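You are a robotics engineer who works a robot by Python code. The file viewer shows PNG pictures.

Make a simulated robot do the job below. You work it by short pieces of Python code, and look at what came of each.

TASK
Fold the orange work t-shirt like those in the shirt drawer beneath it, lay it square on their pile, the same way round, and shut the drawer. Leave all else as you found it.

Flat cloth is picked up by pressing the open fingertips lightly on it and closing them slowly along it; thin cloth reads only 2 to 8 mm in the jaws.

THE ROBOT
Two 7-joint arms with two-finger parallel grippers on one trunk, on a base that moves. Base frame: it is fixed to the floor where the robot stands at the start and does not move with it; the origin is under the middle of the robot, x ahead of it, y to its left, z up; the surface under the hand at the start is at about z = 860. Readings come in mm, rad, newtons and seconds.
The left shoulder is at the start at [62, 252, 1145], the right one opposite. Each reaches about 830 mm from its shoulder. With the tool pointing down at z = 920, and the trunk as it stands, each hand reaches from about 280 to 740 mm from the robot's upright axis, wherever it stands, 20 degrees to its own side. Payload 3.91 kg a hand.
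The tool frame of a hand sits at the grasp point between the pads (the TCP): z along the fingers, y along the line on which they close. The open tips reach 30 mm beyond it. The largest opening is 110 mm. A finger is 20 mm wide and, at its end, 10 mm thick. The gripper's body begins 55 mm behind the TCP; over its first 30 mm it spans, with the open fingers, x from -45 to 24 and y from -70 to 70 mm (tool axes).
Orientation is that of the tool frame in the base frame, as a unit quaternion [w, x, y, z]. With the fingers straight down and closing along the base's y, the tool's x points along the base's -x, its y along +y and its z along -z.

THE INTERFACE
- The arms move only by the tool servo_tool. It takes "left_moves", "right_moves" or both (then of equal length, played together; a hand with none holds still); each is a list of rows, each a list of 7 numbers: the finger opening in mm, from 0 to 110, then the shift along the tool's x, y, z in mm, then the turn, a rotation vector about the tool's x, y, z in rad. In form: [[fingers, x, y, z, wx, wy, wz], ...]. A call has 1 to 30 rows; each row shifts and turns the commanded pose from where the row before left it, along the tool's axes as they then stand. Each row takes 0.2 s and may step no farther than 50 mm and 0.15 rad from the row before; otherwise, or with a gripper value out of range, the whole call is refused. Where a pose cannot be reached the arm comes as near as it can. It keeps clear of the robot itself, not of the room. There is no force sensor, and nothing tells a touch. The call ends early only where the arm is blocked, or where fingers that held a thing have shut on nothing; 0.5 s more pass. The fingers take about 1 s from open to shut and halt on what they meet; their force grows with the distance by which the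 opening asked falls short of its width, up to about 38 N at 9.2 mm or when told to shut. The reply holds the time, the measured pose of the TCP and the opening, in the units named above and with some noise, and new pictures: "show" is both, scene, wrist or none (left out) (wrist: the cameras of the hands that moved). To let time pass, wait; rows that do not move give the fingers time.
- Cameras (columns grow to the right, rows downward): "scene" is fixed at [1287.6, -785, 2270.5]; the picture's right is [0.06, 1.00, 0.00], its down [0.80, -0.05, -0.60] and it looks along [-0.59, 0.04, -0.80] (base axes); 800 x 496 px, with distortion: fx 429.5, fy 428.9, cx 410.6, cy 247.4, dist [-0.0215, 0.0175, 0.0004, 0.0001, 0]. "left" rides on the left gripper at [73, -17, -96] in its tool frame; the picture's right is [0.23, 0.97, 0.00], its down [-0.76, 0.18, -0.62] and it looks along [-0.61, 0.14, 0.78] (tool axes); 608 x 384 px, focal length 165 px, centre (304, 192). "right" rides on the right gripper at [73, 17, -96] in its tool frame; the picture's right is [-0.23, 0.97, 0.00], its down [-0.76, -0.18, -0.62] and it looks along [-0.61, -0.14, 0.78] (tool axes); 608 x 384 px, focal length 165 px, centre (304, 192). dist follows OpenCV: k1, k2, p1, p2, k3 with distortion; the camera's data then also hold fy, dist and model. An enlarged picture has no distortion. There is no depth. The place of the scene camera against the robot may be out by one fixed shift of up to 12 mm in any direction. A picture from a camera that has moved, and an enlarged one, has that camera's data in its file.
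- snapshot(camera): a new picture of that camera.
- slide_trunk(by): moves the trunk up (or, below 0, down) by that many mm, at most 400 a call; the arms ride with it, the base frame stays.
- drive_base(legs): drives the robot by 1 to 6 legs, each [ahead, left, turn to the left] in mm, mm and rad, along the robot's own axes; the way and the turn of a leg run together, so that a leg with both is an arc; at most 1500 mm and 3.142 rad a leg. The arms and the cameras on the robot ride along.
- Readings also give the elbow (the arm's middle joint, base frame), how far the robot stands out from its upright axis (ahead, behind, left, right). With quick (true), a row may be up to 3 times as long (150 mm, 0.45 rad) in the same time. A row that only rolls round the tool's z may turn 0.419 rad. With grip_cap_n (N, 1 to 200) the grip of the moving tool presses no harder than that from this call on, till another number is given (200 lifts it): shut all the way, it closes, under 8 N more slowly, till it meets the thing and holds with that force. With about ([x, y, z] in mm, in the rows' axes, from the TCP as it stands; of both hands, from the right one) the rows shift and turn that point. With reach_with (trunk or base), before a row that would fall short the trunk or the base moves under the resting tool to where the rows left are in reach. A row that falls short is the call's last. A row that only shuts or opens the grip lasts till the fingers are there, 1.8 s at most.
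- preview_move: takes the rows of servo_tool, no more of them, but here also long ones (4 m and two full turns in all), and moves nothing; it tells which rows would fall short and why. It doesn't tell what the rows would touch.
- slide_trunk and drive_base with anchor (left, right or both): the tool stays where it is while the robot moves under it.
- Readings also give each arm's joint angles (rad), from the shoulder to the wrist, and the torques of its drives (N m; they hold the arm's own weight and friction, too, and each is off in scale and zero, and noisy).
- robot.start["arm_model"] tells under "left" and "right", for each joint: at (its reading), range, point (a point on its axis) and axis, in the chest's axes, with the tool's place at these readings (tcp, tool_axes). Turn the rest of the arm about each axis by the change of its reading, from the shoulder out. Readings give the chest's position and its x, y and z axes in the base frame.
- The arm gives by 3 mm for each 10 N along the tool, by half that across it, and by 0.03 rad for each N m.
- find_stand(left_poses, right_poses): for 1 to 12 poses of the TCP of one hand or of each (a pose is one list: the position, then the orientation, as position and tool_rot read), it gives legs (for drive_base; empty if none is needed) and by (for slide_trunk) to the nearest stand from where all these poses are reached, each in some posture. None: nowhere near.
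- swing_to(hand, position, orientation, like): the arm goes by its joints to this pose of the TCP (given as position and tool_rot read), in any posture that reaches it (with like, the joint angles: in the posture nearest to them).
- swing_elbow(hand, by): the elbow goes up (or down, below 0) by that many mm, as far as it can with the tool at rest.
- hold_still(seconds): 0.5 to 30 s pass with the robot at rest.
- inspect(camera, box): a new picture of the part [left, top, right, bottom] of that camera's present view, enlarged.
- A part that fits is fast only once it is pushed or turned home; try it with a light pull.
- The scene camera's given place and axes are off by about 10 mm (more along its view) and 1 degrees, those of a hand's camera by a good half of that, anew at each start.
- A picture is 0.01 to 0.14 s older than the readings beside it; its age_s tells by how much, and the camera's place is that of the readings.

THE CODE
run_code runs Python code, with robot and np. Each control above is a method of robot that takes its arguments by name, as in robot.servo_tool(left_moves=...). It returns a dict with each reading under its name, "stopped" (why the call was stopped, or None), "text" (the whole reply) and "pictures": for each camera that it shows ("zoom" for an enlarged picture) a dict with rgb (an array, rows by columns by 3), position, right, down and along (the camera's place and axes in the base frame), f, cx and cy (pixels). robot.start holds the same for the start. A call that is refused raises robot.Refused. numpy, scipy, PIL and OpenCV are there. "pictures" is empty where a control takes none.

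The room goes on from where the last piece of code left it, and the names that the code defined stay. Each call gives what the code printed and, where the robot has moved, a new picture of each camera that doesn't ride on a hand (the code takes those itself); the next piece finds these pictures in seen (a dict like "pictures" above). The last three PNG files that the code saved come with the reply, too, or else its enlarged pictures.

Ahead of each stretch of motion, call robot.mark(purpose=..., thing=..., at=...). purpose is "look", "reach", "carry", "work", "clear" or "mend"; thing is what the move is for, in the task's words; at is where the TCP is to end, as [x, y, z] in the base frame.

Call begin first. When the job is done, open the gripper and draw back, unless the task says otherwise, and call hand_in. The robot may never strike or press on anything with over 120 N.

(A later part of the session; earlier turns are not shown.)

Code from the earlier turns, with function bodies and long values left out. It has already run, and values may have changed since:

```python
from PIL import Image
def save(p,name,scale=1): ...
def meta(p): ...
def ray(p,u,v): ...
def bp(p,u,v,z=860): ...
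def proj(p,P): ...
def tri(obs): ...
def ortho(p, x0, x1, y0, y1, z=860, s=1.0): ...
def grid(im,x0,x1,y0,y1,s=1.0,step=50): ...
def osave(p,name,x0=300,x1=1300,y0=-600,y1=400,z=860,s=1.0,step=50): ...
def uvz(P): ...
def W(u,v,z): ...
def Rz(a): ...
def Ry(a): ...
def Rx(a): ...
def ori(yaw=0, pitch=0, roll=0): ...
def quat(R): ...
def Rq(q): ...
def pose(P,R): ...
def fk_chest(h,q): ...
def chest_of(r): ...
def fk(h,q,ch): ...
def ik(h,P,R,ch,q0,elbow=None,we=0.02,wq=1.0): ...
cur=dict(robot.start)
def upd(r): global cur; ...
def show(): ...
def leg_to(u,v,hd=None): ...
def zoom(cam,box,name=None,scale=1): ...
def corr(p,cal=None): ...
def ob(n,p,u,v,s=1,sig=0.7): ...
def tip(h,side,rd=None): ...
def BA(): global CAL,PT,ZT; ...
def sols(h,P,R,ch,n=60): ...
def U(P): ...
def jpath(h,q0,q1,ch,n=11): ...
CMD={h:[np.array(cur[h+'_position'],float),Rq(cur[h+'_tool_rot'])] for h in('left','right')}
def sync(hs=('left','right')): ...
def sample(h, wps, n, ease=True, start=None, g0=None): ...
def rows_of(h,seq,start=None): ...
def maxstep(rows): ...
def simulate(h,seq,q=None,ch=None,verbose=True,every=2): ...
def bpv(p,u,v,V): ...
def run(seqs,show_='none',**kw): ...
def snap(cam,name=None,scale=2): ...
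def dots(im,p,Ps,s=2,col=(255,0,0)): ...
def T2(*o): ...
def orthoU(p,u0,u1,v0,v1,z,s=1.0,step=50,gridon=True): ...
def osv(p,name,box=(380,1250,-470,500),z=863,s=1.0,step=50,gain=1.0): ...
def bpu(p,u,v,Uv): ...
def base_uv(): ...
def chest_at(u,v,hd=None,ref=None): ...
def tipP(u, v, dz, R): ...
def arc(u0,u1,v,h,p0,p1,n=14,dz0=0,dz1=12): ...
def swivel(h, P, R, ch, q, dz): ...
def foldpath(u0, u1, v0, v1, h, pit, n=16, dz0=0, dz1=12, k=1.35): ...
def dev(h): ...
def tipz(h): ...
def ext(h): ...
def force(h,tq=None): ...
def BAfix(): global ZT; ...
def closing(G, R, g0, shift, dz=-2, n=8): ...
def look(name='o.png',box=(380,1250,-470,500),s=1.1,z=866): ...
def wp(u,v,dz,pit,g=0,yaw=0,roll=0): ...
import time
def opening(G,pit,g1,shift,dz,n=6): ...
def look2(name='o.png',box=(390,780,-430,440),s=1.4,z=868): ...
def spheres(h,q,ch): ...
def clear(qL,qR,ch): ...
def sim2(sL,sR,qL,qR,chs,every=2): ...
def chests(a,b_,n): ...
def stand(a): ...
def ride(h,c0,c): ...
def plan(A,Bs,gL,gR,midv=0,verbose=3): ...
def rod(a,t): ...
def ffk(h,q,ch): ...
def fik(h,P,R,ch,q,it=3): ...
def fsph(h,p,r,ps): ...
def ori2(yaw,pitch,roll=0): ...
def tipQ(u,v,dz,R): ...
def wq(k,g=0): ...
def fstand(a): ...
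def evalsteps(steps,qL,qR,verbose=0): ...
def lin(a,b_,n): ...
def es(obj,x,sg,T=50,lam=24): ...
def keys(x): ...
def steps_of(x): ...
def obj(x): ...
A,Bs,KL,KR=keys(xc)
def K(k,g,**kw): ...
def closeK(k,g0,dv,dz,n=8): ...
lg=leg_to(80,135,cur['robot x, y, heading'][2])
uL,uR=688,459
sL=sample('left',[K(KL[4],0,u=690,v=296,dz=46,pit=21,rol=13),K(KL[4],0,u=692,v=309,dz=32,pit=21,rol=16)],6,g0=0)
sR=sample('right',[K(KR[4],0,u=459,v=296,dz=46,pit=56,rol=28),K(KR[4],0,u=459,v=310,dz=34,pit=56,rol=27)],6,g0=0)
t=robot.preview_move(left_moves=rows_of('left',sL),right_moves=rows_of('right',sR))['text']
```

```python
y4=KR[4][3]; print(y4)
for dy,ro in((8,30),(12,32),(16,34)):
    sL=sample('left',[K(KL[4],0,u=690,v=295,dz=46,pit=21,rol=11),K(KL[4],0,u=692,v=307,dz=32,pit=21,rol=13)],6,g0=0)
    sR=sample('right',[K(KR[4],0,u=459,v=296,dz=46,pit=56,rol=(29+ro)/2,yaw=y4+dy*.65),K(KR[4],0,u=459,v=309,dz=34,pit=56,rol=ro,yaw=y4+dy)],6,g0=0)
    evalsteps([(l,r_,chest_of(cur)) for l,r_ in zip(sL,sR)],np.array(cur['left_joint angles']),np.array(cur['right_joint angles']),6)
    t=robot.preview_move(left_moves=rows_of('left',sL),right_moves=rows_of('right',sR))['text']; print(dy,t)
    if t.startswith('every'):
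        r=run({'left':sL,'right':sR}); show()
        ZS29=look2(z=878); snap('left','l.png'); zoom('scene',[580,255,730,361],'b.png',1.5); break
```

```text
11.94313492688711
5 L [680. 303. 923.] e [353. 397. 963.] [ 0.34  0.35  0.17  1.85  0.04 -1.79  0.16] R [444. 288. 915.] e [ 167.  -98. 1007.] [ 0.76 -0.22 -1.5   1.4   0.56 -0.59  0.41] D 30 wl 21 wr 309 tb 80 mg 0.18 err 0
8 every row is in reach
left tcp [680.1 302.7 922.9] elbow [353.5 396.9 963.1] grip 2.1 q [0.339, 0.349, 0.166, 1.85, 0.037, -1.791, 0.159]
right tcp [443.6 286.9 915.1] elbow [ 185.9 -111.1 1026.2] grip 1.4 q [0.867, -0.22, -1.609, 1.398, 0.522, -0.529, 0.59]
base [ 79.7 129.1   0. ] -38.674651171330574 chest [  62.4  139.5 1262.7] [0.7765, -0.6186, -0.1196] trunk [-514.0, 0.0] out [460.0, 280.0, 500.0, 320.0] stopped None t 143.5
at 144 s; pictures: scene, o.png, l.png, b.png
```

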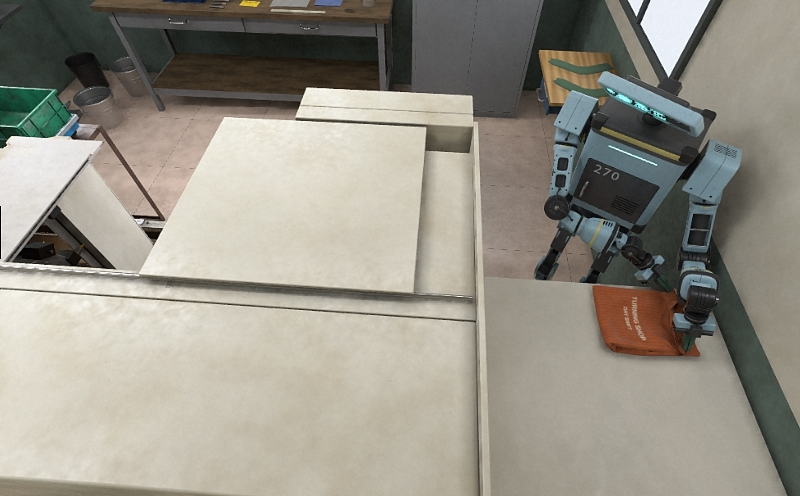

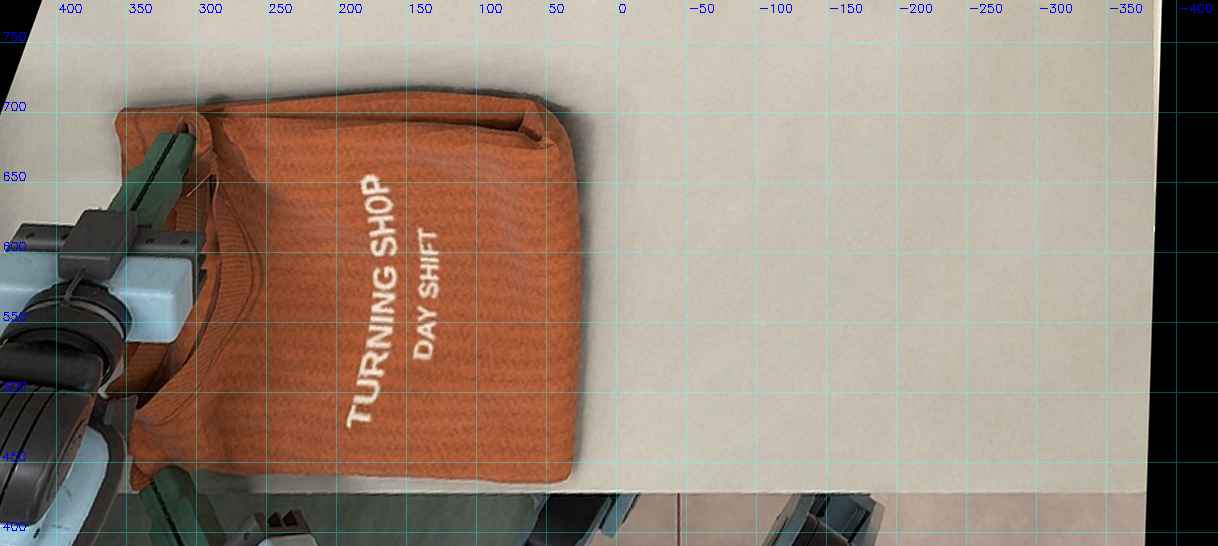

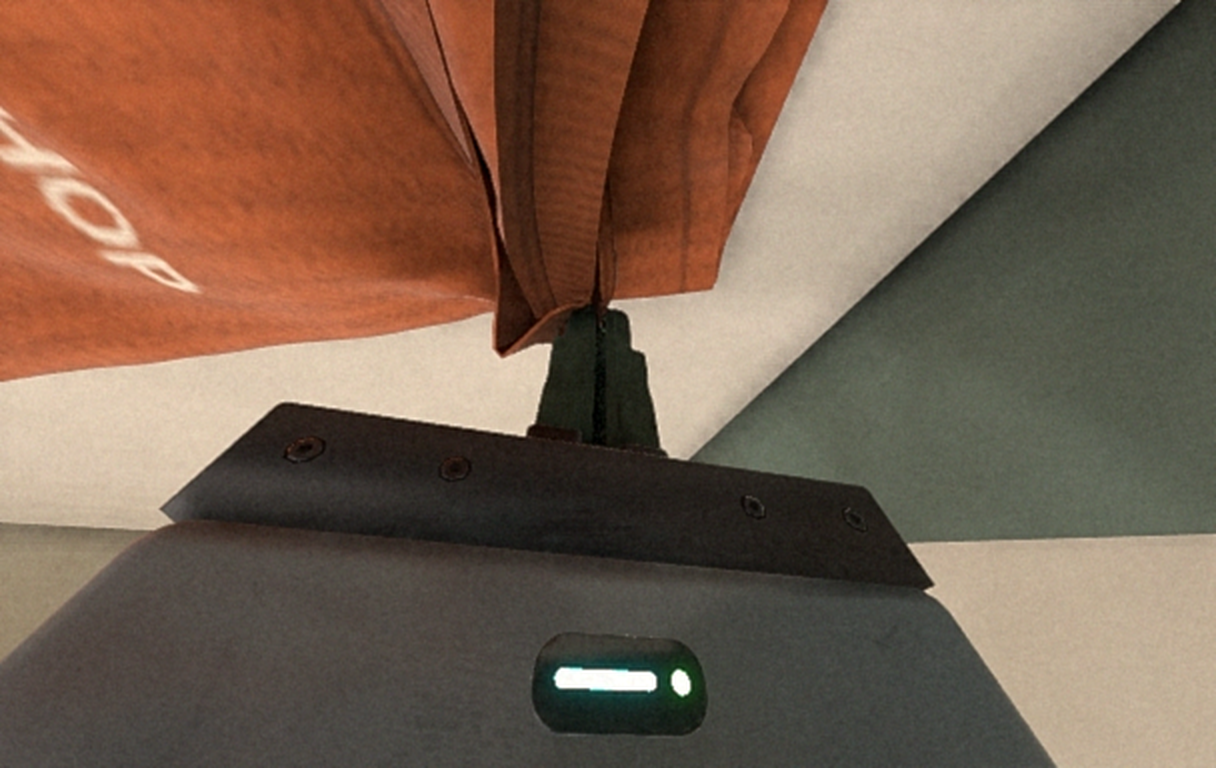

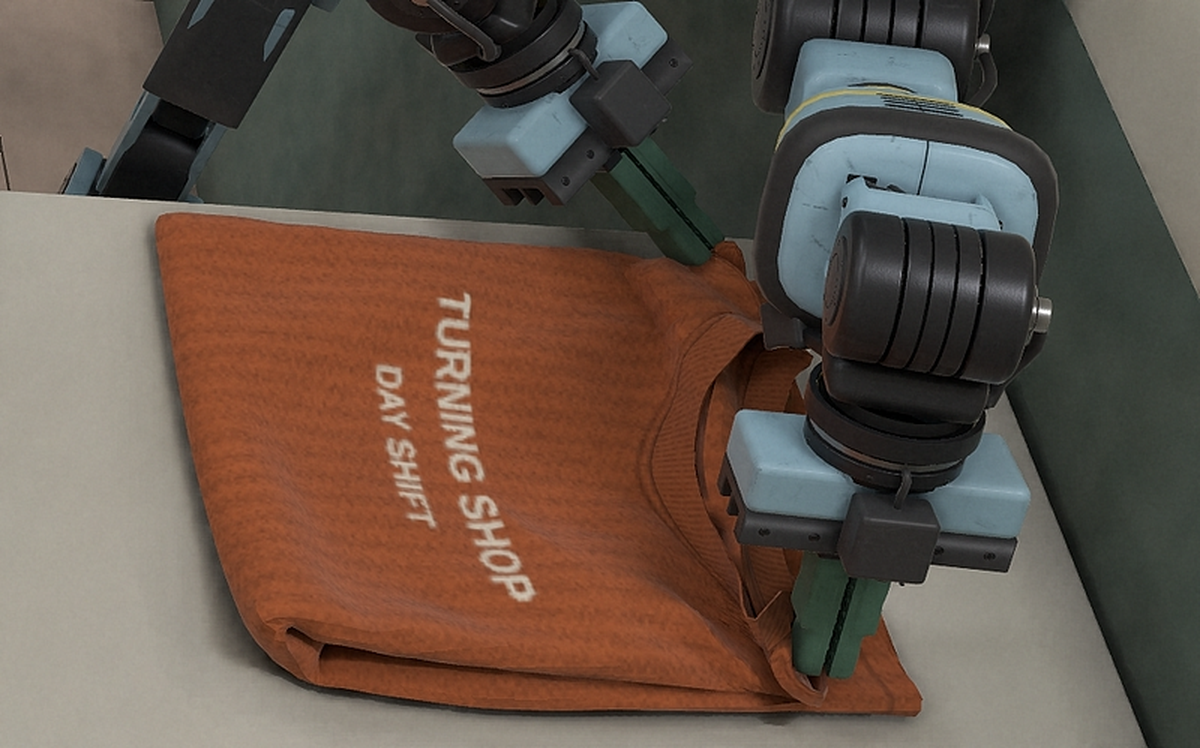

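```python
robot.mark(purpose='clear',thing='t-shirt shoulders',at=list(tipP(400,230,90,ori(0,45))))
kl=np.array([692,307,32,KL[4][3],21,13.]); kr=np.array([459,309,34,y4+8,56,30.])
sL=[K(kl,10,v=309),K(kl,22,v=312),K(kl,26,v=313,dz=35),K(kl,26,v=312,dz=52,pit=23),K(kl,26,v=306,dz=70,pit=26,rol=12),K(kl,26,v=298,dz=80,pit=29,rol=10),K(kl,26,v=292,dz=84,pit=30,rol=9)]
sR=[K(kr,10,v=310),K(kr,22,v=311,dz=36),K(kr,26,u=455,v=310,dz=41),K(kr,26,u=442,v=300,dz=56),K(kr,26,u=432,v=275,dz=68,yaw=y4+5),K(kr,26,u=428,v=240,dz=74,yaw=y4,rol=27,pit=54),K(kr,26,u=428,v=205,dz=76,yaw=y4-4,rol=23,pit=52)]
evalsteps([(l,r_,chest_of(cur)) for l,r_ in zip(sL,sR)],np.array(cur['left_joint angles']),np.array(cur['right_joint angles']),1)
t=robot.preview_move(left_moves=rows_of('left',sL),right_moves=rows_of('right',sR))['text']; print(t,maxstep(rows_of('right',sR)))
if t.startswith('every'):
    r=run({'left':sL,'right':sR}); show(); time.sleep(1.5)
    ZS30=look2(z=878); L30=snap('left','l.png'); zoom('scene',[580,255,730,361],'b.png',1.5)
```

```text
0 L [680. 305. 923.] e [353. 398. 963.] [ 0.34  0.35  0.17  1.85  0.04 -1.79  0.16] R [444. 289. 915.] e [ 187. -110. 1027.] [ 0.87 -0.22 -1.61  1.39  0.53 -0.53  0.59] D 30 wl 19 wr 297 tb 80 mg 0.18 err 0
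1 L [680. 308. 923.] e [353. 400. 963.] [ 0.33  0.36  0.18  1.85  0.04 -1.79  0.15] R [444. 290. 917.] e [ 187. -109. 1027.] [ 0.87 -0.23 -1.61  1.4   0.53 -0.53  0.59] D 30 wl 18 wr 298 tb 80 mg 0.18 err 0
2 L [680. 309. 926.] e [354. 400. 964.] [ 0.33  0.36  0.18  1.86  0.05 -1.79  0.15] R [440. 289. 922.] e [ 186. -112. 1026.] [ 0.87 -0.22 -1.6   1.43  0.52 -0.56  0.6 ] D 33 wl 17 wr 295 tb 81 mg 0.19 err 0
3 L [679. 308. 943.] e [355. 401. 965.] [ 0.34  0.36  0.19  1.9   0.05 -1.81  0.15] R [427. 279. 937.] e [ 181. -127. 1023.] [ 0.87 -0.17 -1.58  1.54  0.49 -0.62  0.63] D 43 wl 16 wr 280 tb 41 mg 0.19 err 0
4 L [678. 303. 960.] e [354. 400. 964.] [ 0.34  0.36  0.2   1.96  0.05 -1.81  0.16] R [416. 254. 949.] e [ 166. -146. 1013.] [ 0.84 -0.09 -1.54  1.67  0.41 -0.71  0.68] D 57 wl 18 wr 261 tb 41 mg 0.19 err 0
5 L [677. 296. 970.] e [350. 398. 962.] [ 0.33  0.35  0.21  2.    0.07 -1.79  0.16] R [410. 222. 956.] e [ 147. -156. 1000.] [ 0.78 -0.04 -1.49  1.8   0.28 -0.88  0.77] D 80 wl 19 wr 251 tb 87 mg 0.22 err 0
6 L [676. 291. 974.] e [350. 396. 961.] [ 0.33  0.34  0.21  2.01  0.08 -1.78  0.16] R [408. 190. 960.] e [ 135. -164.  994.] [ 0.75 -0.   -1.45  1.88  0.2  -1.03  0.84] D 96 wl 22 wr 244 tb 87 mg 0.22 err 0
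every row is in reach (33.5, 0.138)
left tcp [676.  290.4 974.2] elbow [349.2 395.3 960.8] grip 26.0 q [0.326, 0.335, 0.213, 2.014, 0.079, -1.782, 0.164]
right tcp [407.2 189.4 959.8] elbow [ 144.3 -172.9 1004.2] grip 26.0 q [0.803, 0.01, -1.496, 1.881, 0.204, -1.011, 0.906]
base [ 79.7 129.1   0. ] -38.674651171330574 chest [  61.9  139.6 1263. ] [0.7768, -0.6188, -0.1171] trunk [-514.0, 0.0] out [460.0, 280.0, 480.0, 310.0] stopped None t 145.5
at 145 s; pictures: scene, o.png, l.png, b.png
```

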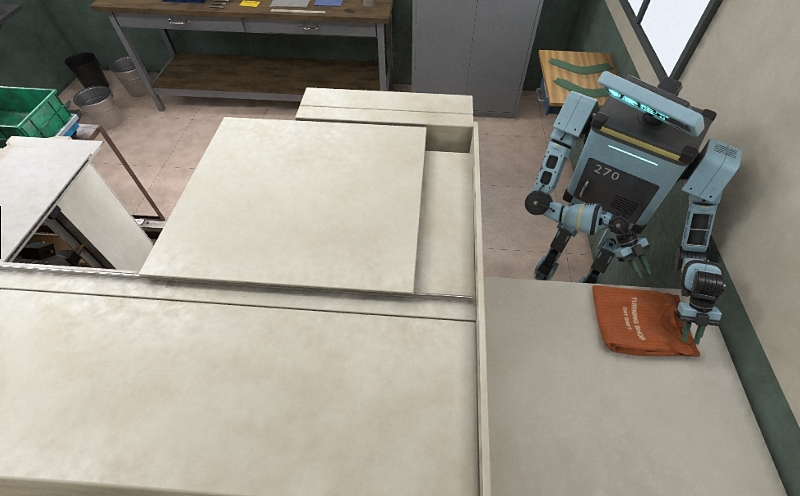

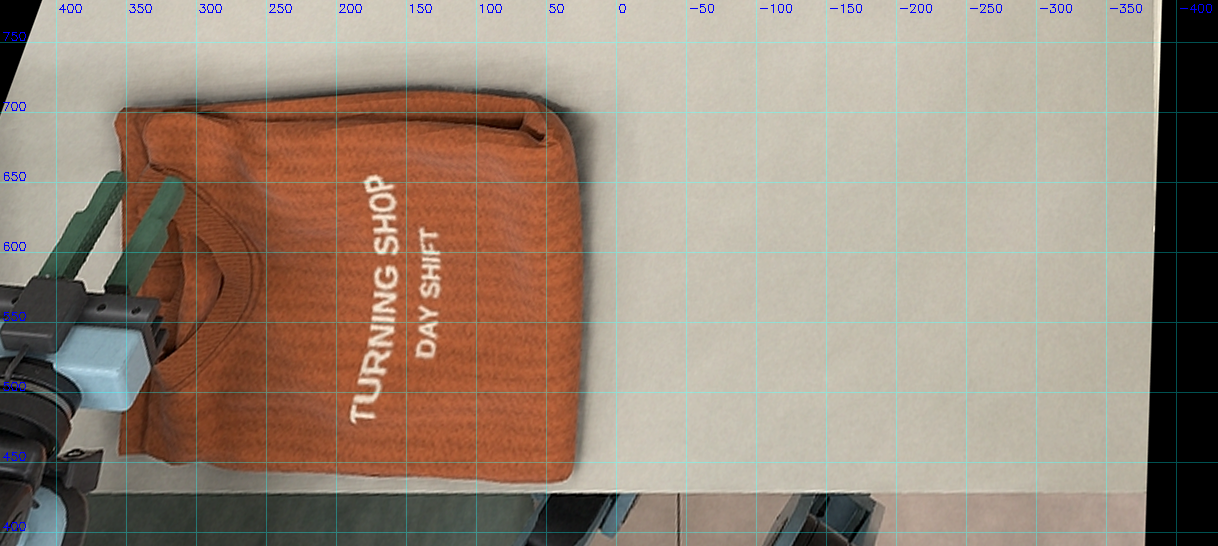

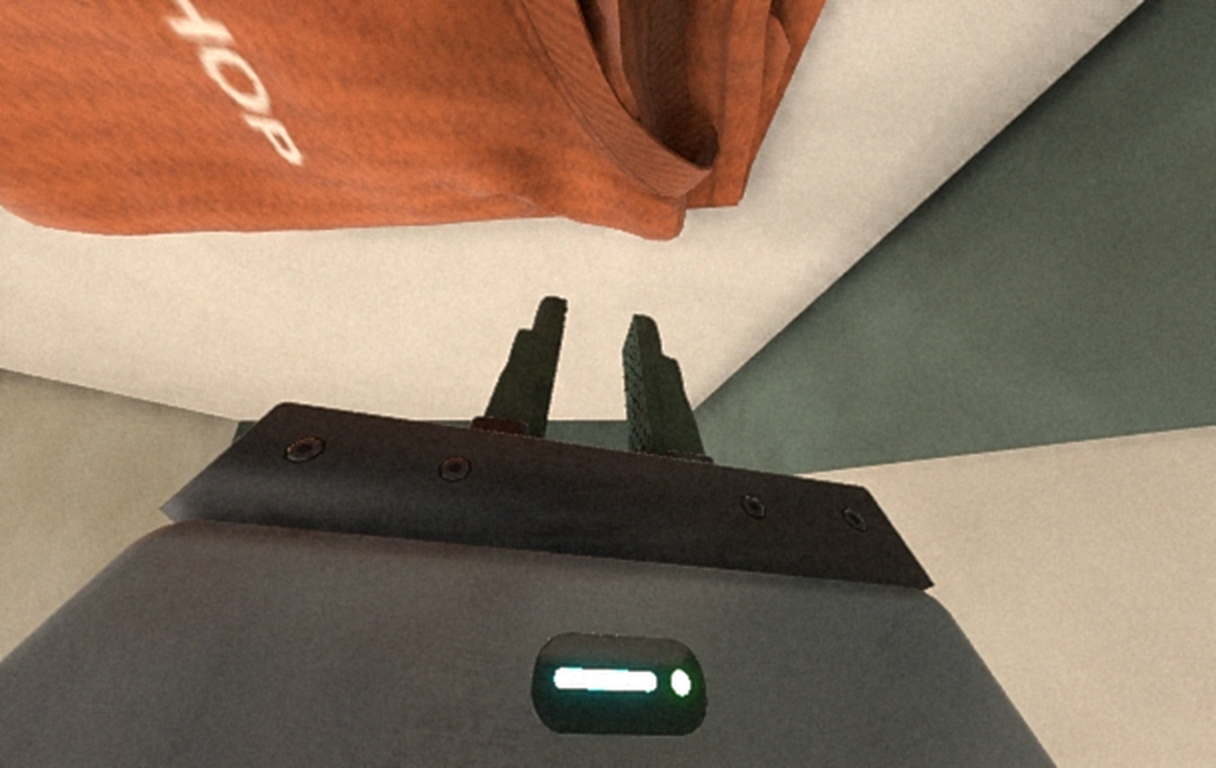

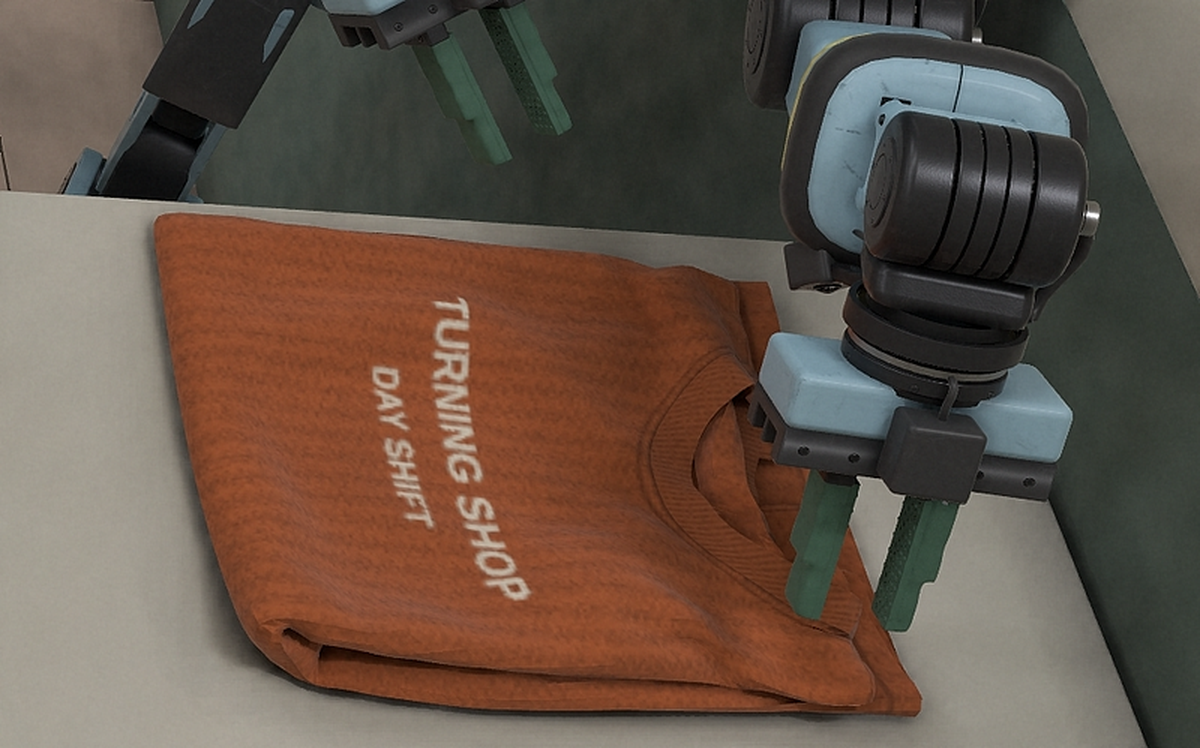

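```python
qL1=np.array(cur['left_joint angles']); qR1=np.array(cur['right_joint angles']); chn=chest_of(cur)
DU,DV=-55,-192
def slideplan(kl,kr,gl,gr,verbose=3):
    kl=np.array(kl,float); kr=np.array(kr,float)
    aL=sample('left',[K(kl,gl,dz=62,v=kl[1]+20,pit=kl[4]+2),K(kl,gl,dz=36)],9)+[K(kl,gl,dz=20),K(kl,gl,dz=9),K(kl,gl)]
    aR=sample('right',[K(kr,gr,dz=62,v=kr[1]+10,u=kr[0]-10,pit=kr[4]+4,rol=4),K(kr,gr,dz=36)],9)+[K(kr,gr,dz=20),K(kr,gr,dz=9),K(kr,gr)]
    bL=sample('left',[K(kl,gl,u=kl[0]+DU,v=kl[1]+DV)],14,start=aL[-1][:2],g0=gl); bR=sample('right',[K(kr,gr,u=kr[0]+DU,v=kr[1]+DV)],14,start=aR[-1][:2],g0=gr)
    c=evalsteps([(l,r_,chn) for l,r_ in zip(aL+bL,aR+bR)],qL1,qR1,verbose)
    print(c[0],maxstep(rows_of('right',aR)),robot.preview_move(left_moves=rows_of('left',aL+bL),right_moves=rows_of('right',aR+bR))['text'])
    return aL,aR,bL,bR
aL,aR,bL,bR=slideplan((650,140,3,-12,24,0),(495,88,3,8,36,0),90,50)
```

```text
2 L [653. 235. 971.] e [345. 363. 956.] [ 0.36  0.25  0.11  2.04  0.03 -1.84  0.23] R [432. 141. 958.] e [ 156. -191. 1020.] [ 0.87  0.04 -1.45  1.87  0.29 -1.13  0.9 ] D 70 wl 54 wr 216 tb 83 mg 0.17 err 0
5 L [638. 176. 958.] e [340. 328. 954.] [ 0.4   0.16  0.03  1.99 -0.01 -1.84  0.29] R [460.  99. 953.] e [ 174. -193. 1038.] [ 0.94  0.01 -1.41  1.78  0.35 -1.28  0.89] D 37 wl 72 wr 214 tb 79 mg 0.17 err 0
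8 L [638. 142. 927.] e [336. 309. 954.] [ 0.42  0.11 -0.02  1.86 -0.03 -1.77  0.33] R [478.  86. 925.] e [ 186. -178. 1044.] [ 0.96 -0.04 -1.43  1.63  0.36 -1.34  0.88] D 15 wl 72 wr 230 tb 74 mg 0.24 err 0
11 L [638. 142. 894.] e [324. 315. 949.] [ 0.38  0.1  -0.02  1.81 -0.03 -1.67  0.34] R [478.  86. 892.] e [ 178. -174. 1033.] [ 0.92 -0.04 -1.46  1.57  0.32 -1.26  0.89] D 21 wl 72 wr 234 tb 63 mg 0.34 err 0
14 L [629. 110. 894.] e [323. 294. 951.] [ 0.41  0.05 -0.08  1.77 -0.09 -1.67  0.38] R [468.  52. 892.] e [ 164. -203. 1033.] [ 0.93  0.06 -1.45  1.65  0.34 -1.26  0.87] D 27 wl 72 wr 204 tb 65 mg 0.34 err 0
17 L [615.  63. 894.] e [321. 266. 956.] [ 0.45 -0.02 -0.15  1.71 -0.16 -1.66  0.44] R [455.   6. 892.] e [ 141. -242. 1036.] [ 0.93  0.19 -1.43  1.75  0.38 -1.23  0.84] D 36 wl 72 wr 166 tb 81 mg 0.34 err 0
20 L [601.  13. 894.] e [318. 234. 965.] [ 0.5  -0.1  -0.22  1.61 -0.23 -1.65  0.51] R [441. -44. 892.] e [ 114. -279. 1043.] [ 0.94  0.33 -1.4   1.83  0.43 -1.18  0.8 ] D 37 wl 72 wr 128 tb 87 mg 0.30 err 0
23 L [589. -29. 894.] e [317. 207. 976.] [ 0.55 -0.17 -0.27  1.51 -0.28 -1.62  0.57] R [428. -86. 892.] e [  88. -308. 1053.] [ 0.95  0.45 -1.39  1.88  0.48 -1.13  0.76] D 37 wl 72 wr 99 tb 93 mg 0.24 err 0
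25 L [583. -50. 894.] e [317. 194. 983.] [ 0.58 -0.2  -0.28  1.45 -0.3  -1.61  0.61] R [ 422. -106.  892.] e [  76. -321. 1059.] [ 0.95  0.5  -1.38  1.89  0.5  -1.1   0.73] D 37 wl 72 wr 87 tb 97 mg 0.20 err 0
3388.891694423014 (20.1, 0.067) every row is in reach
at 145 s; pictures: scene
```

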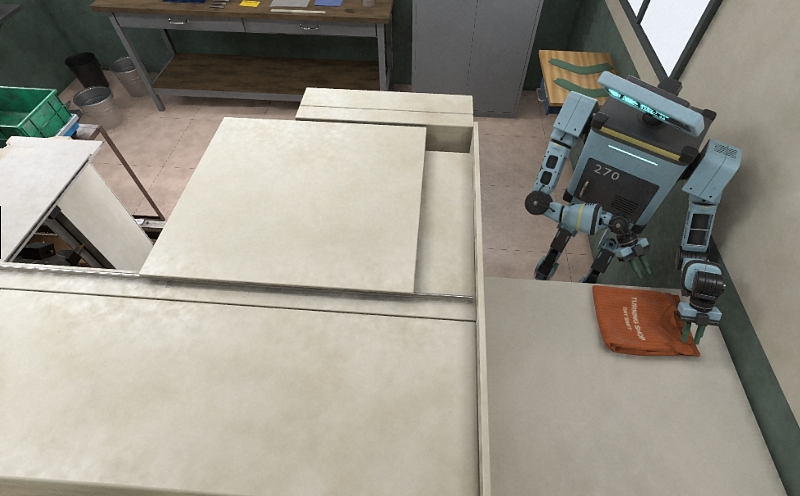

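```python
kl=np.array((660,138,3.5,-12,21,0.)); kr=np.array((495,86,3.5,8,42,0.))
aL,aR,bL,bR=slideplan(kl,kr,90,50,6)
robot.mark(purpose='reach',thing='folded t-shirt',at=list(aL[-1][0]))
r=run({'left':aL,'right':aR}); show()
for h in('left','right'): print(h,dev(h),tipz(h))
ZS31=look2(z=878); zoom('scene',[580,255,730,361],'b.png',1.5); snap('right','r.png')
```

```text
5 L [649. 174. 958.] e [354. 321. 961.] [ 0.45  0.16  0.03  1.92  0.01 -1.86  0.28] R [460.  96. 951.] e [ 161. -198. 1028.] [ 0.9   0.05 -1.42  1.81  0.23 -1.23  0.91] D 49 wl 72 wr 209 tb 37 mg 0.14 err 0
11 L [650. 140. 895.] e [341. 307. 956.] [ 0.44  0.11 -0.01  1.74 -0.01 -1.71  0.32] R [475.  83. 892.] e [ 162. -180. 1021.] [ 0.88 -0.   -1.47  1.62  0.19 -1.2   0.92] D 32 wl 72 wr 228 tb 70 mg 0.30 err 0
17 L [627.  61. 895.] e [336. 258. 964.] [ 0.51 -0.01 -0.13  1.64 -0.13 -1.7   0.43] R [452.   4. 892.] e [ 125. -247. 1027.] [ 0.89  0.23 -1.44  1.79  0.25 -1.15  0.88] D 48 wl 72 wr 160 tb 76 mg 0.31 err 0
23 L [600. -32. 895.] e [332. 200. 986.] [ 0.61 -0.16 -0.24  1.44 -0.23 -1.65  0.56] R [426. -88. 892.] e [  72. -314. 1049.] [ 0.91  0.49 -1.4   1.91  0.35 -1.03  0.81] D 61 wl 72 wr 94 tb 94 mg 0.24 err 0
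25 L [594. -52. 895.] e [332. 187. 993.] [ 0.64 -0.19 -0.26  1.38 -0.25 -1.63  0.6 ] R [ 420. -109.  892.] e [  59. -326. 1055.] [ 0.92  0.55 -1.4   1.92  0.38 -0.99  0.79] D 61 wl 72 wr 82 tb 99 mg 0.21 err 0
859.0844379442165 (21.0, 0.061) every row is in reach
left tcp [648.9 139.4 897.7] elbow [341.6 305.5 956.2] grip 89.5 q [0.442, 0.105, -0.01, 1.74, -0.017, -1.714, 0.323]
right tcp [474.8  83.4 896.4] elbow [ 162.4 -180.5 1021. ] grip 49.9 q [0.876, 0.0, -1.463, 1.63, 0.185, -1.206, 0.929]
base [ 79.7 129.1   0. ] -38.674651171330574 chest [  61.1  139.4 1262.8] [0.7768, -0.6188, -0.117] trunk [-514.0, 0.0] out [520.0, 280.0, 360.0, 310.0] stopped None t 148.4
left [-0.5 -0.8  2.7] 867.2
right [-0.3  0.2  4.9] 869.6
at 148 s; pictures: scene, o.png, b.png, r.png
```

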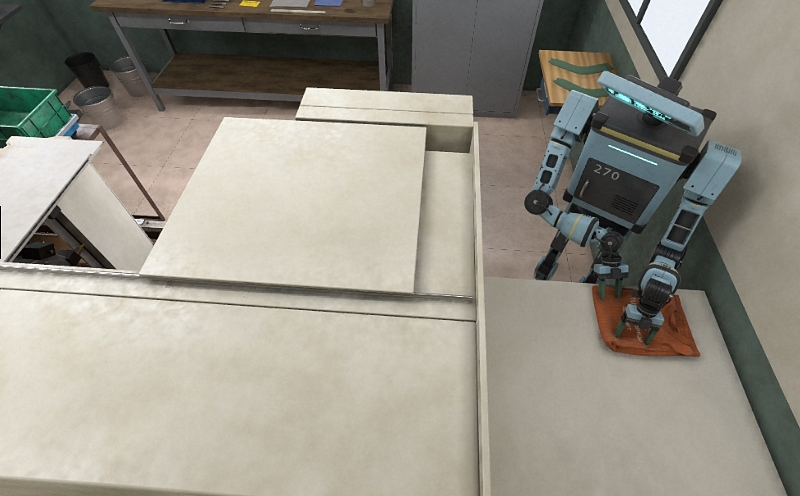

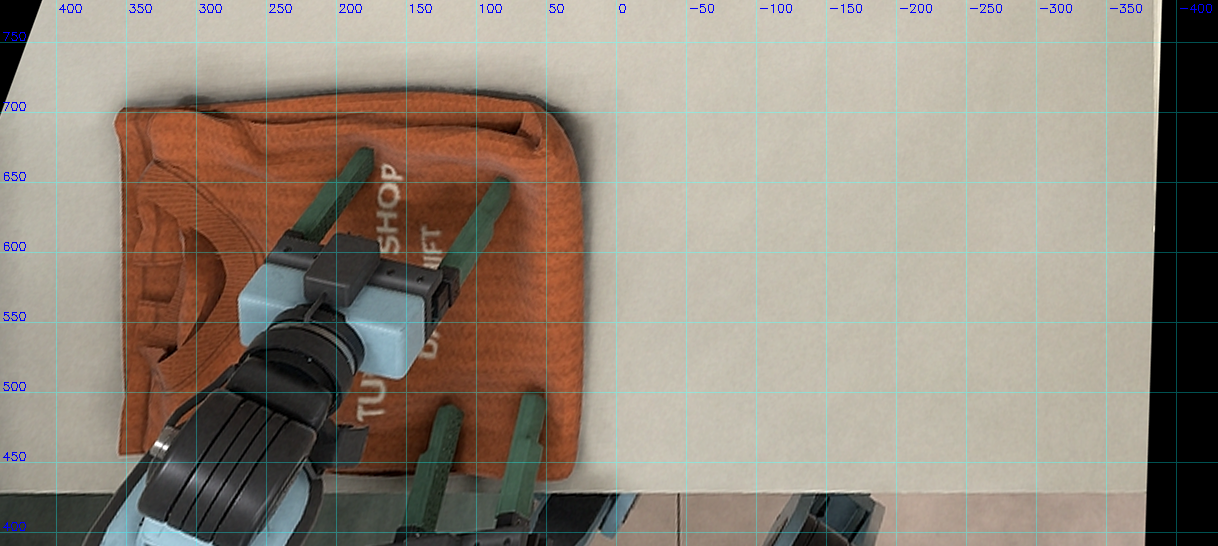

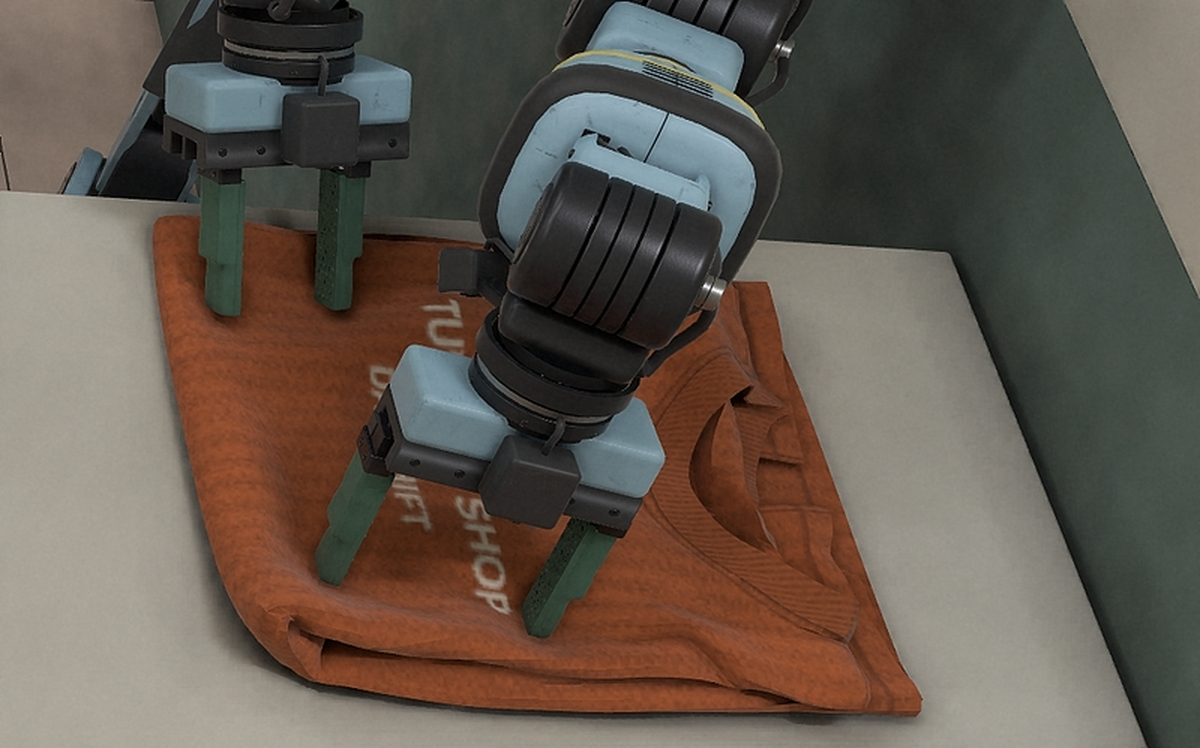

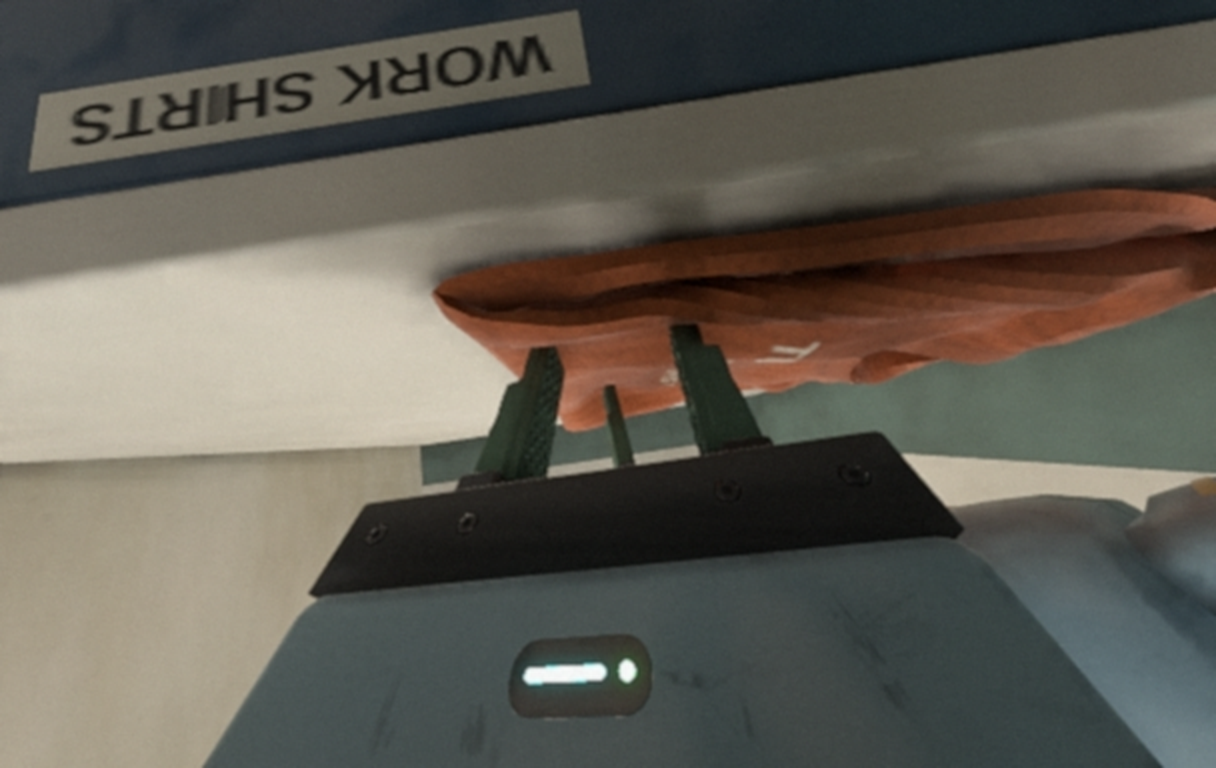

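```python
import inspect as _i
show()
print(len(bL), len(bR))
print(uvz(bL[-1][0]), uvz(bR[-1][0]))
```

```text
left tcp [648.9 139.4 897.7] elbow [341.6 305.5 956.2] grip 89.5 q [0.442, 0.105, -0.01, 1.74, -0.017, -1.714, 0.323]
right tcp [474.8  83.4 896.4] elbow [ 162.4 -180.5 1021. ] grip 49.9 q [0.876, 0.0, -1.463, 1.63, 0.185, -1.206, 0.929]
base [ 79.7 129.1   0. ] -38.674651171330574 chest [  61.1  139.4 1262.8] [0.7768, -0.6188, -0.117] trunk [-514.0, 0.0] out [520.0, 280.0, 360.0, 310.0] stopped None t 148.4
14 14
[594.5 -51.8 895. ] [ 420.1 -108.8  891.5]
at 148 s; pictures: none, as the robot has not moved
```

```python
look2('o0.png')
robot.mark(purpose='carry',thing='folded orange t-shirt',at=[float(x) for x in bL[-1][0]])
r=run({'left':bL[:6],'right':bR[:6]})
show(); print(dev('left'),dev('right'))
look2('o1.png'); a=snap('left',None); b=snap('right',None)
Image.fromarray(np.vstack([a['rgb'],b['rgb']])).resize((912,1152)).save('w.png')
```

```text
left tcp [626.5  61.5 897.5] elbow [336.8 256.6 965. ] grip 89.7 q [0.51, -0.017, -0.131, 1.641, -0.134, -1.703, 0.428]
right tcp [452.5   6.3 896.8] elbow [ 123.8 -247.  1025.9] grip 49.9 q [0.888, 0.23, -1.429, 1.803, 0.246, -1.15, 0.887]
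base [ 79.7 129.1   0. ] -38.674651171330574 chest [  61.   140.2 1262.8] [0.7769, -0.6189, -0.1162] trunk [-514.0, 0.0] out [540.0, 280.0, 310.0, 350.0] stopped None t 150.1
[-0.3  0.5  2.5] [0.  2.3 5.3]
at 150 s; pictures: scene, o0.png, o1.png, w.png
```

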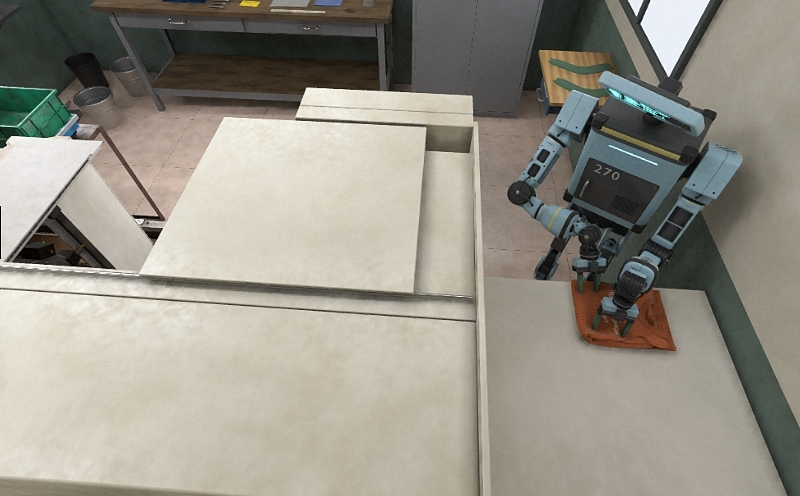

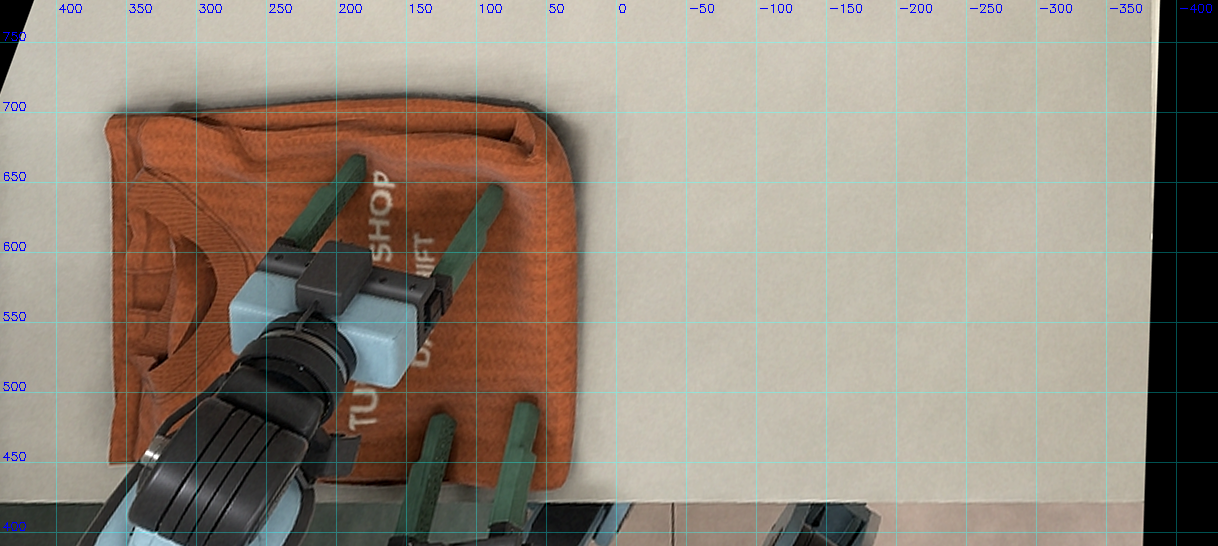

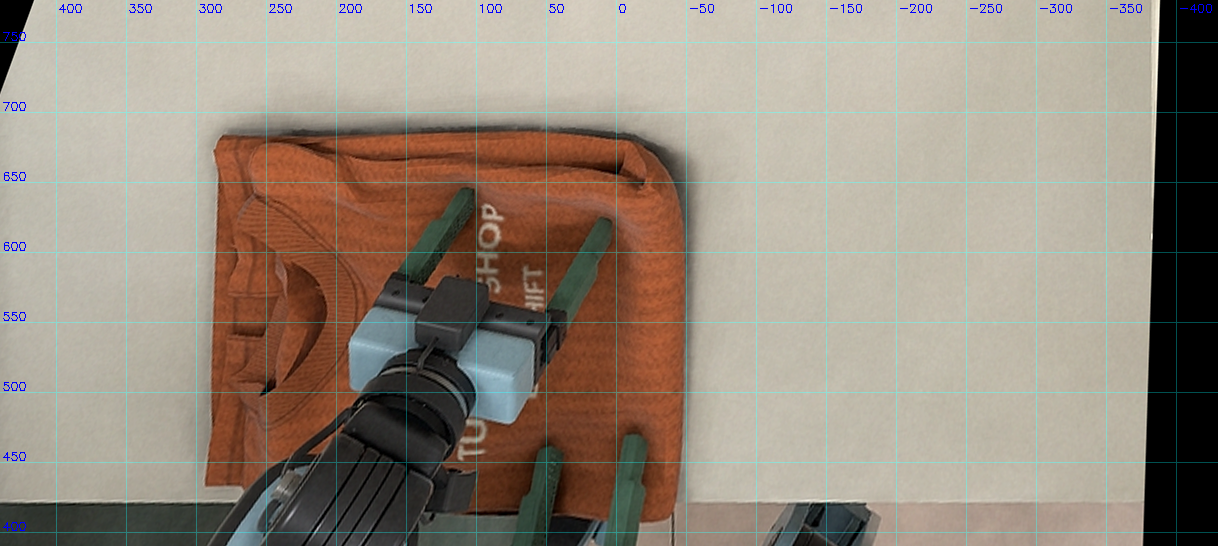

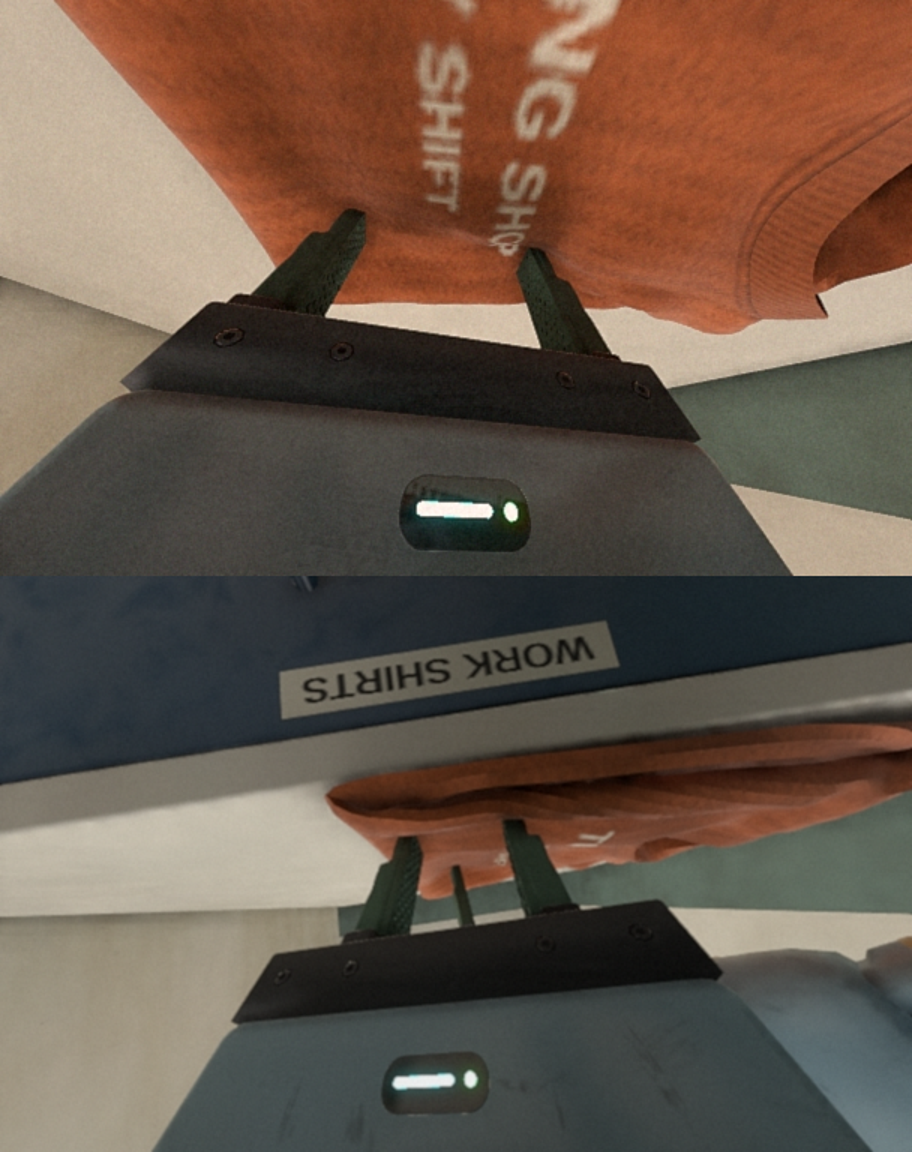

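```python
def rigid(h,c0,d,ang,dz=0):
    P,R=CMD[h]; M=rod((0,0,1),np.radians(ang)); c=W(c0[0],c0[1],0)
    P2=c+M@(P-c)+W(d[0],d[1],dz)
    return (P2,M@R,cur[h+'_grip_width'])
cL=rigid('left',(550,118),(-38,-117),4.0); cR=rigid('right',(550,118),(-38,-117),4.0,1.0)
sL=sample('left',[(cL[0],cL[1],90)],9,g0=90); sR=sample('right',[(cR[0],cR[1],50)],9,g0=50)
for h,s in(('left',sL),('right',sR)):
    P,R,g=s[-1]; print(h,'tips',uvz(P+R[:,2]*30+R[:,1]*(g/2+5)),uvz(P+R[:,2]*30-R[:,1]*(g/2+5)))
ch=chest_of(cur)
evalsteps([(l,r_,ch) for l,r_ in zip(sL,sR)],np.array(cur['left_joint angles']),np.array(cur['right_joint angles']),3)
pv=robot.preview_move(left_moves=rows_of('left',sL),right_moves=rows_of('right',sR)); print(pv['text'][:400])
```

```text
left tips [610.2  -2.5 867. ] [ 596.3 -101.5  867. ]
right tips [436.  -86.  870.2] [ 448.5 -144.7  870.2]
2 L [616.  28. 895.] e [333. 235. 971.] [ 0.54 -0.08 -0.17  1.57 -0.18 -1.68  0.49] R [444. -33. 892.] e [ 105. -277. 1036.] [ 0.91  0.34 -1.42  1.84  0.31 -1.09  0.83] D 57 wl 72 wr 131 tb 82 mg 0.32 err 0
5 L [603. -17. 895.] e [330. 205. 983.] [ 0.59 -0.15 -0.22  1.47 -0.25 -1.66  0.58] R [432. -82. 892.] e [  77. -312. 1052.] [ 0.93  0.48 -1.41  1.89  0.4  -1.    0.76] D 60 wl 72 wr 95 tb 91 mg 0.25 err 0
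8 L [593. -50. 895.] e [328. 183. 994.] [ 0.64 -0.21 -0.25  1.37 -0.29 -1.64  0.65] R [ 423. -120.  892.] e [  57. -335. 1067.] [ 0.95  0.58 -1.41  1.9   0.47 -0.91  0.7 ] D 61 wl 72 wr 72 tb 106 mg 0.19 err 0
every row is in reach
at 150 s; pictures: scene
```

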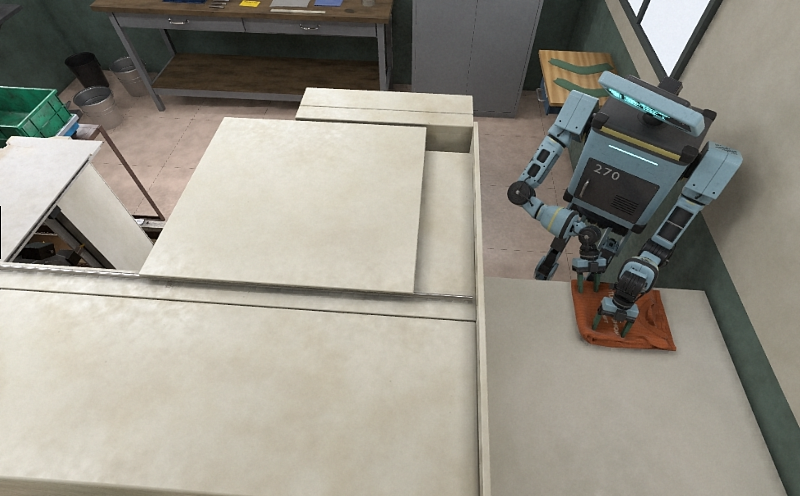

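```python
robot.mark(purpose='carry',thing='folded orange t-shirt',at=[float(x) for x in sL[-1][0]])
r=run({'left':sL,'right':sR})
show(); print(dev('left'),dev('right'))
ps=look2('o1.png',box=(330,730,-300,300),s=1.8); pa=snap('left',None); pb=snap('right',None)
Image.fromarray(np.vstack([pa['rgb'],pb['rgb']])).resize((1216,1536)).save('w.png')
```

```text
left tcp [592.2 -50.  896.8] elbow [332.7 187.3 993.1] grip 89.7 q [0.642, -0.19, -0.278, 1.379, -0.267, -1.649, 0.672]
right tcp [ 423.5 -117.   897.2] elbow [  56.9 -336.6 1066. ] grip 49.9 q [0.953, 0.581, -1.401, 1.911, 0.469, -0.906, 0.696]
base [ 79.7 129.1   0. ] -38.674651171330574 chest [  61.4  140.3 1262.7] [0.7768, -0.6188, -0.1172] trunk [-514.0, 0.0] out [580.0, 280.0, 320.0, 480.0] stopped None t 152.3
[-0.4  0.4  1.8] [0.9 2.5 4.7]
at 152 s; pictures: scene, o1.png, w.png
```

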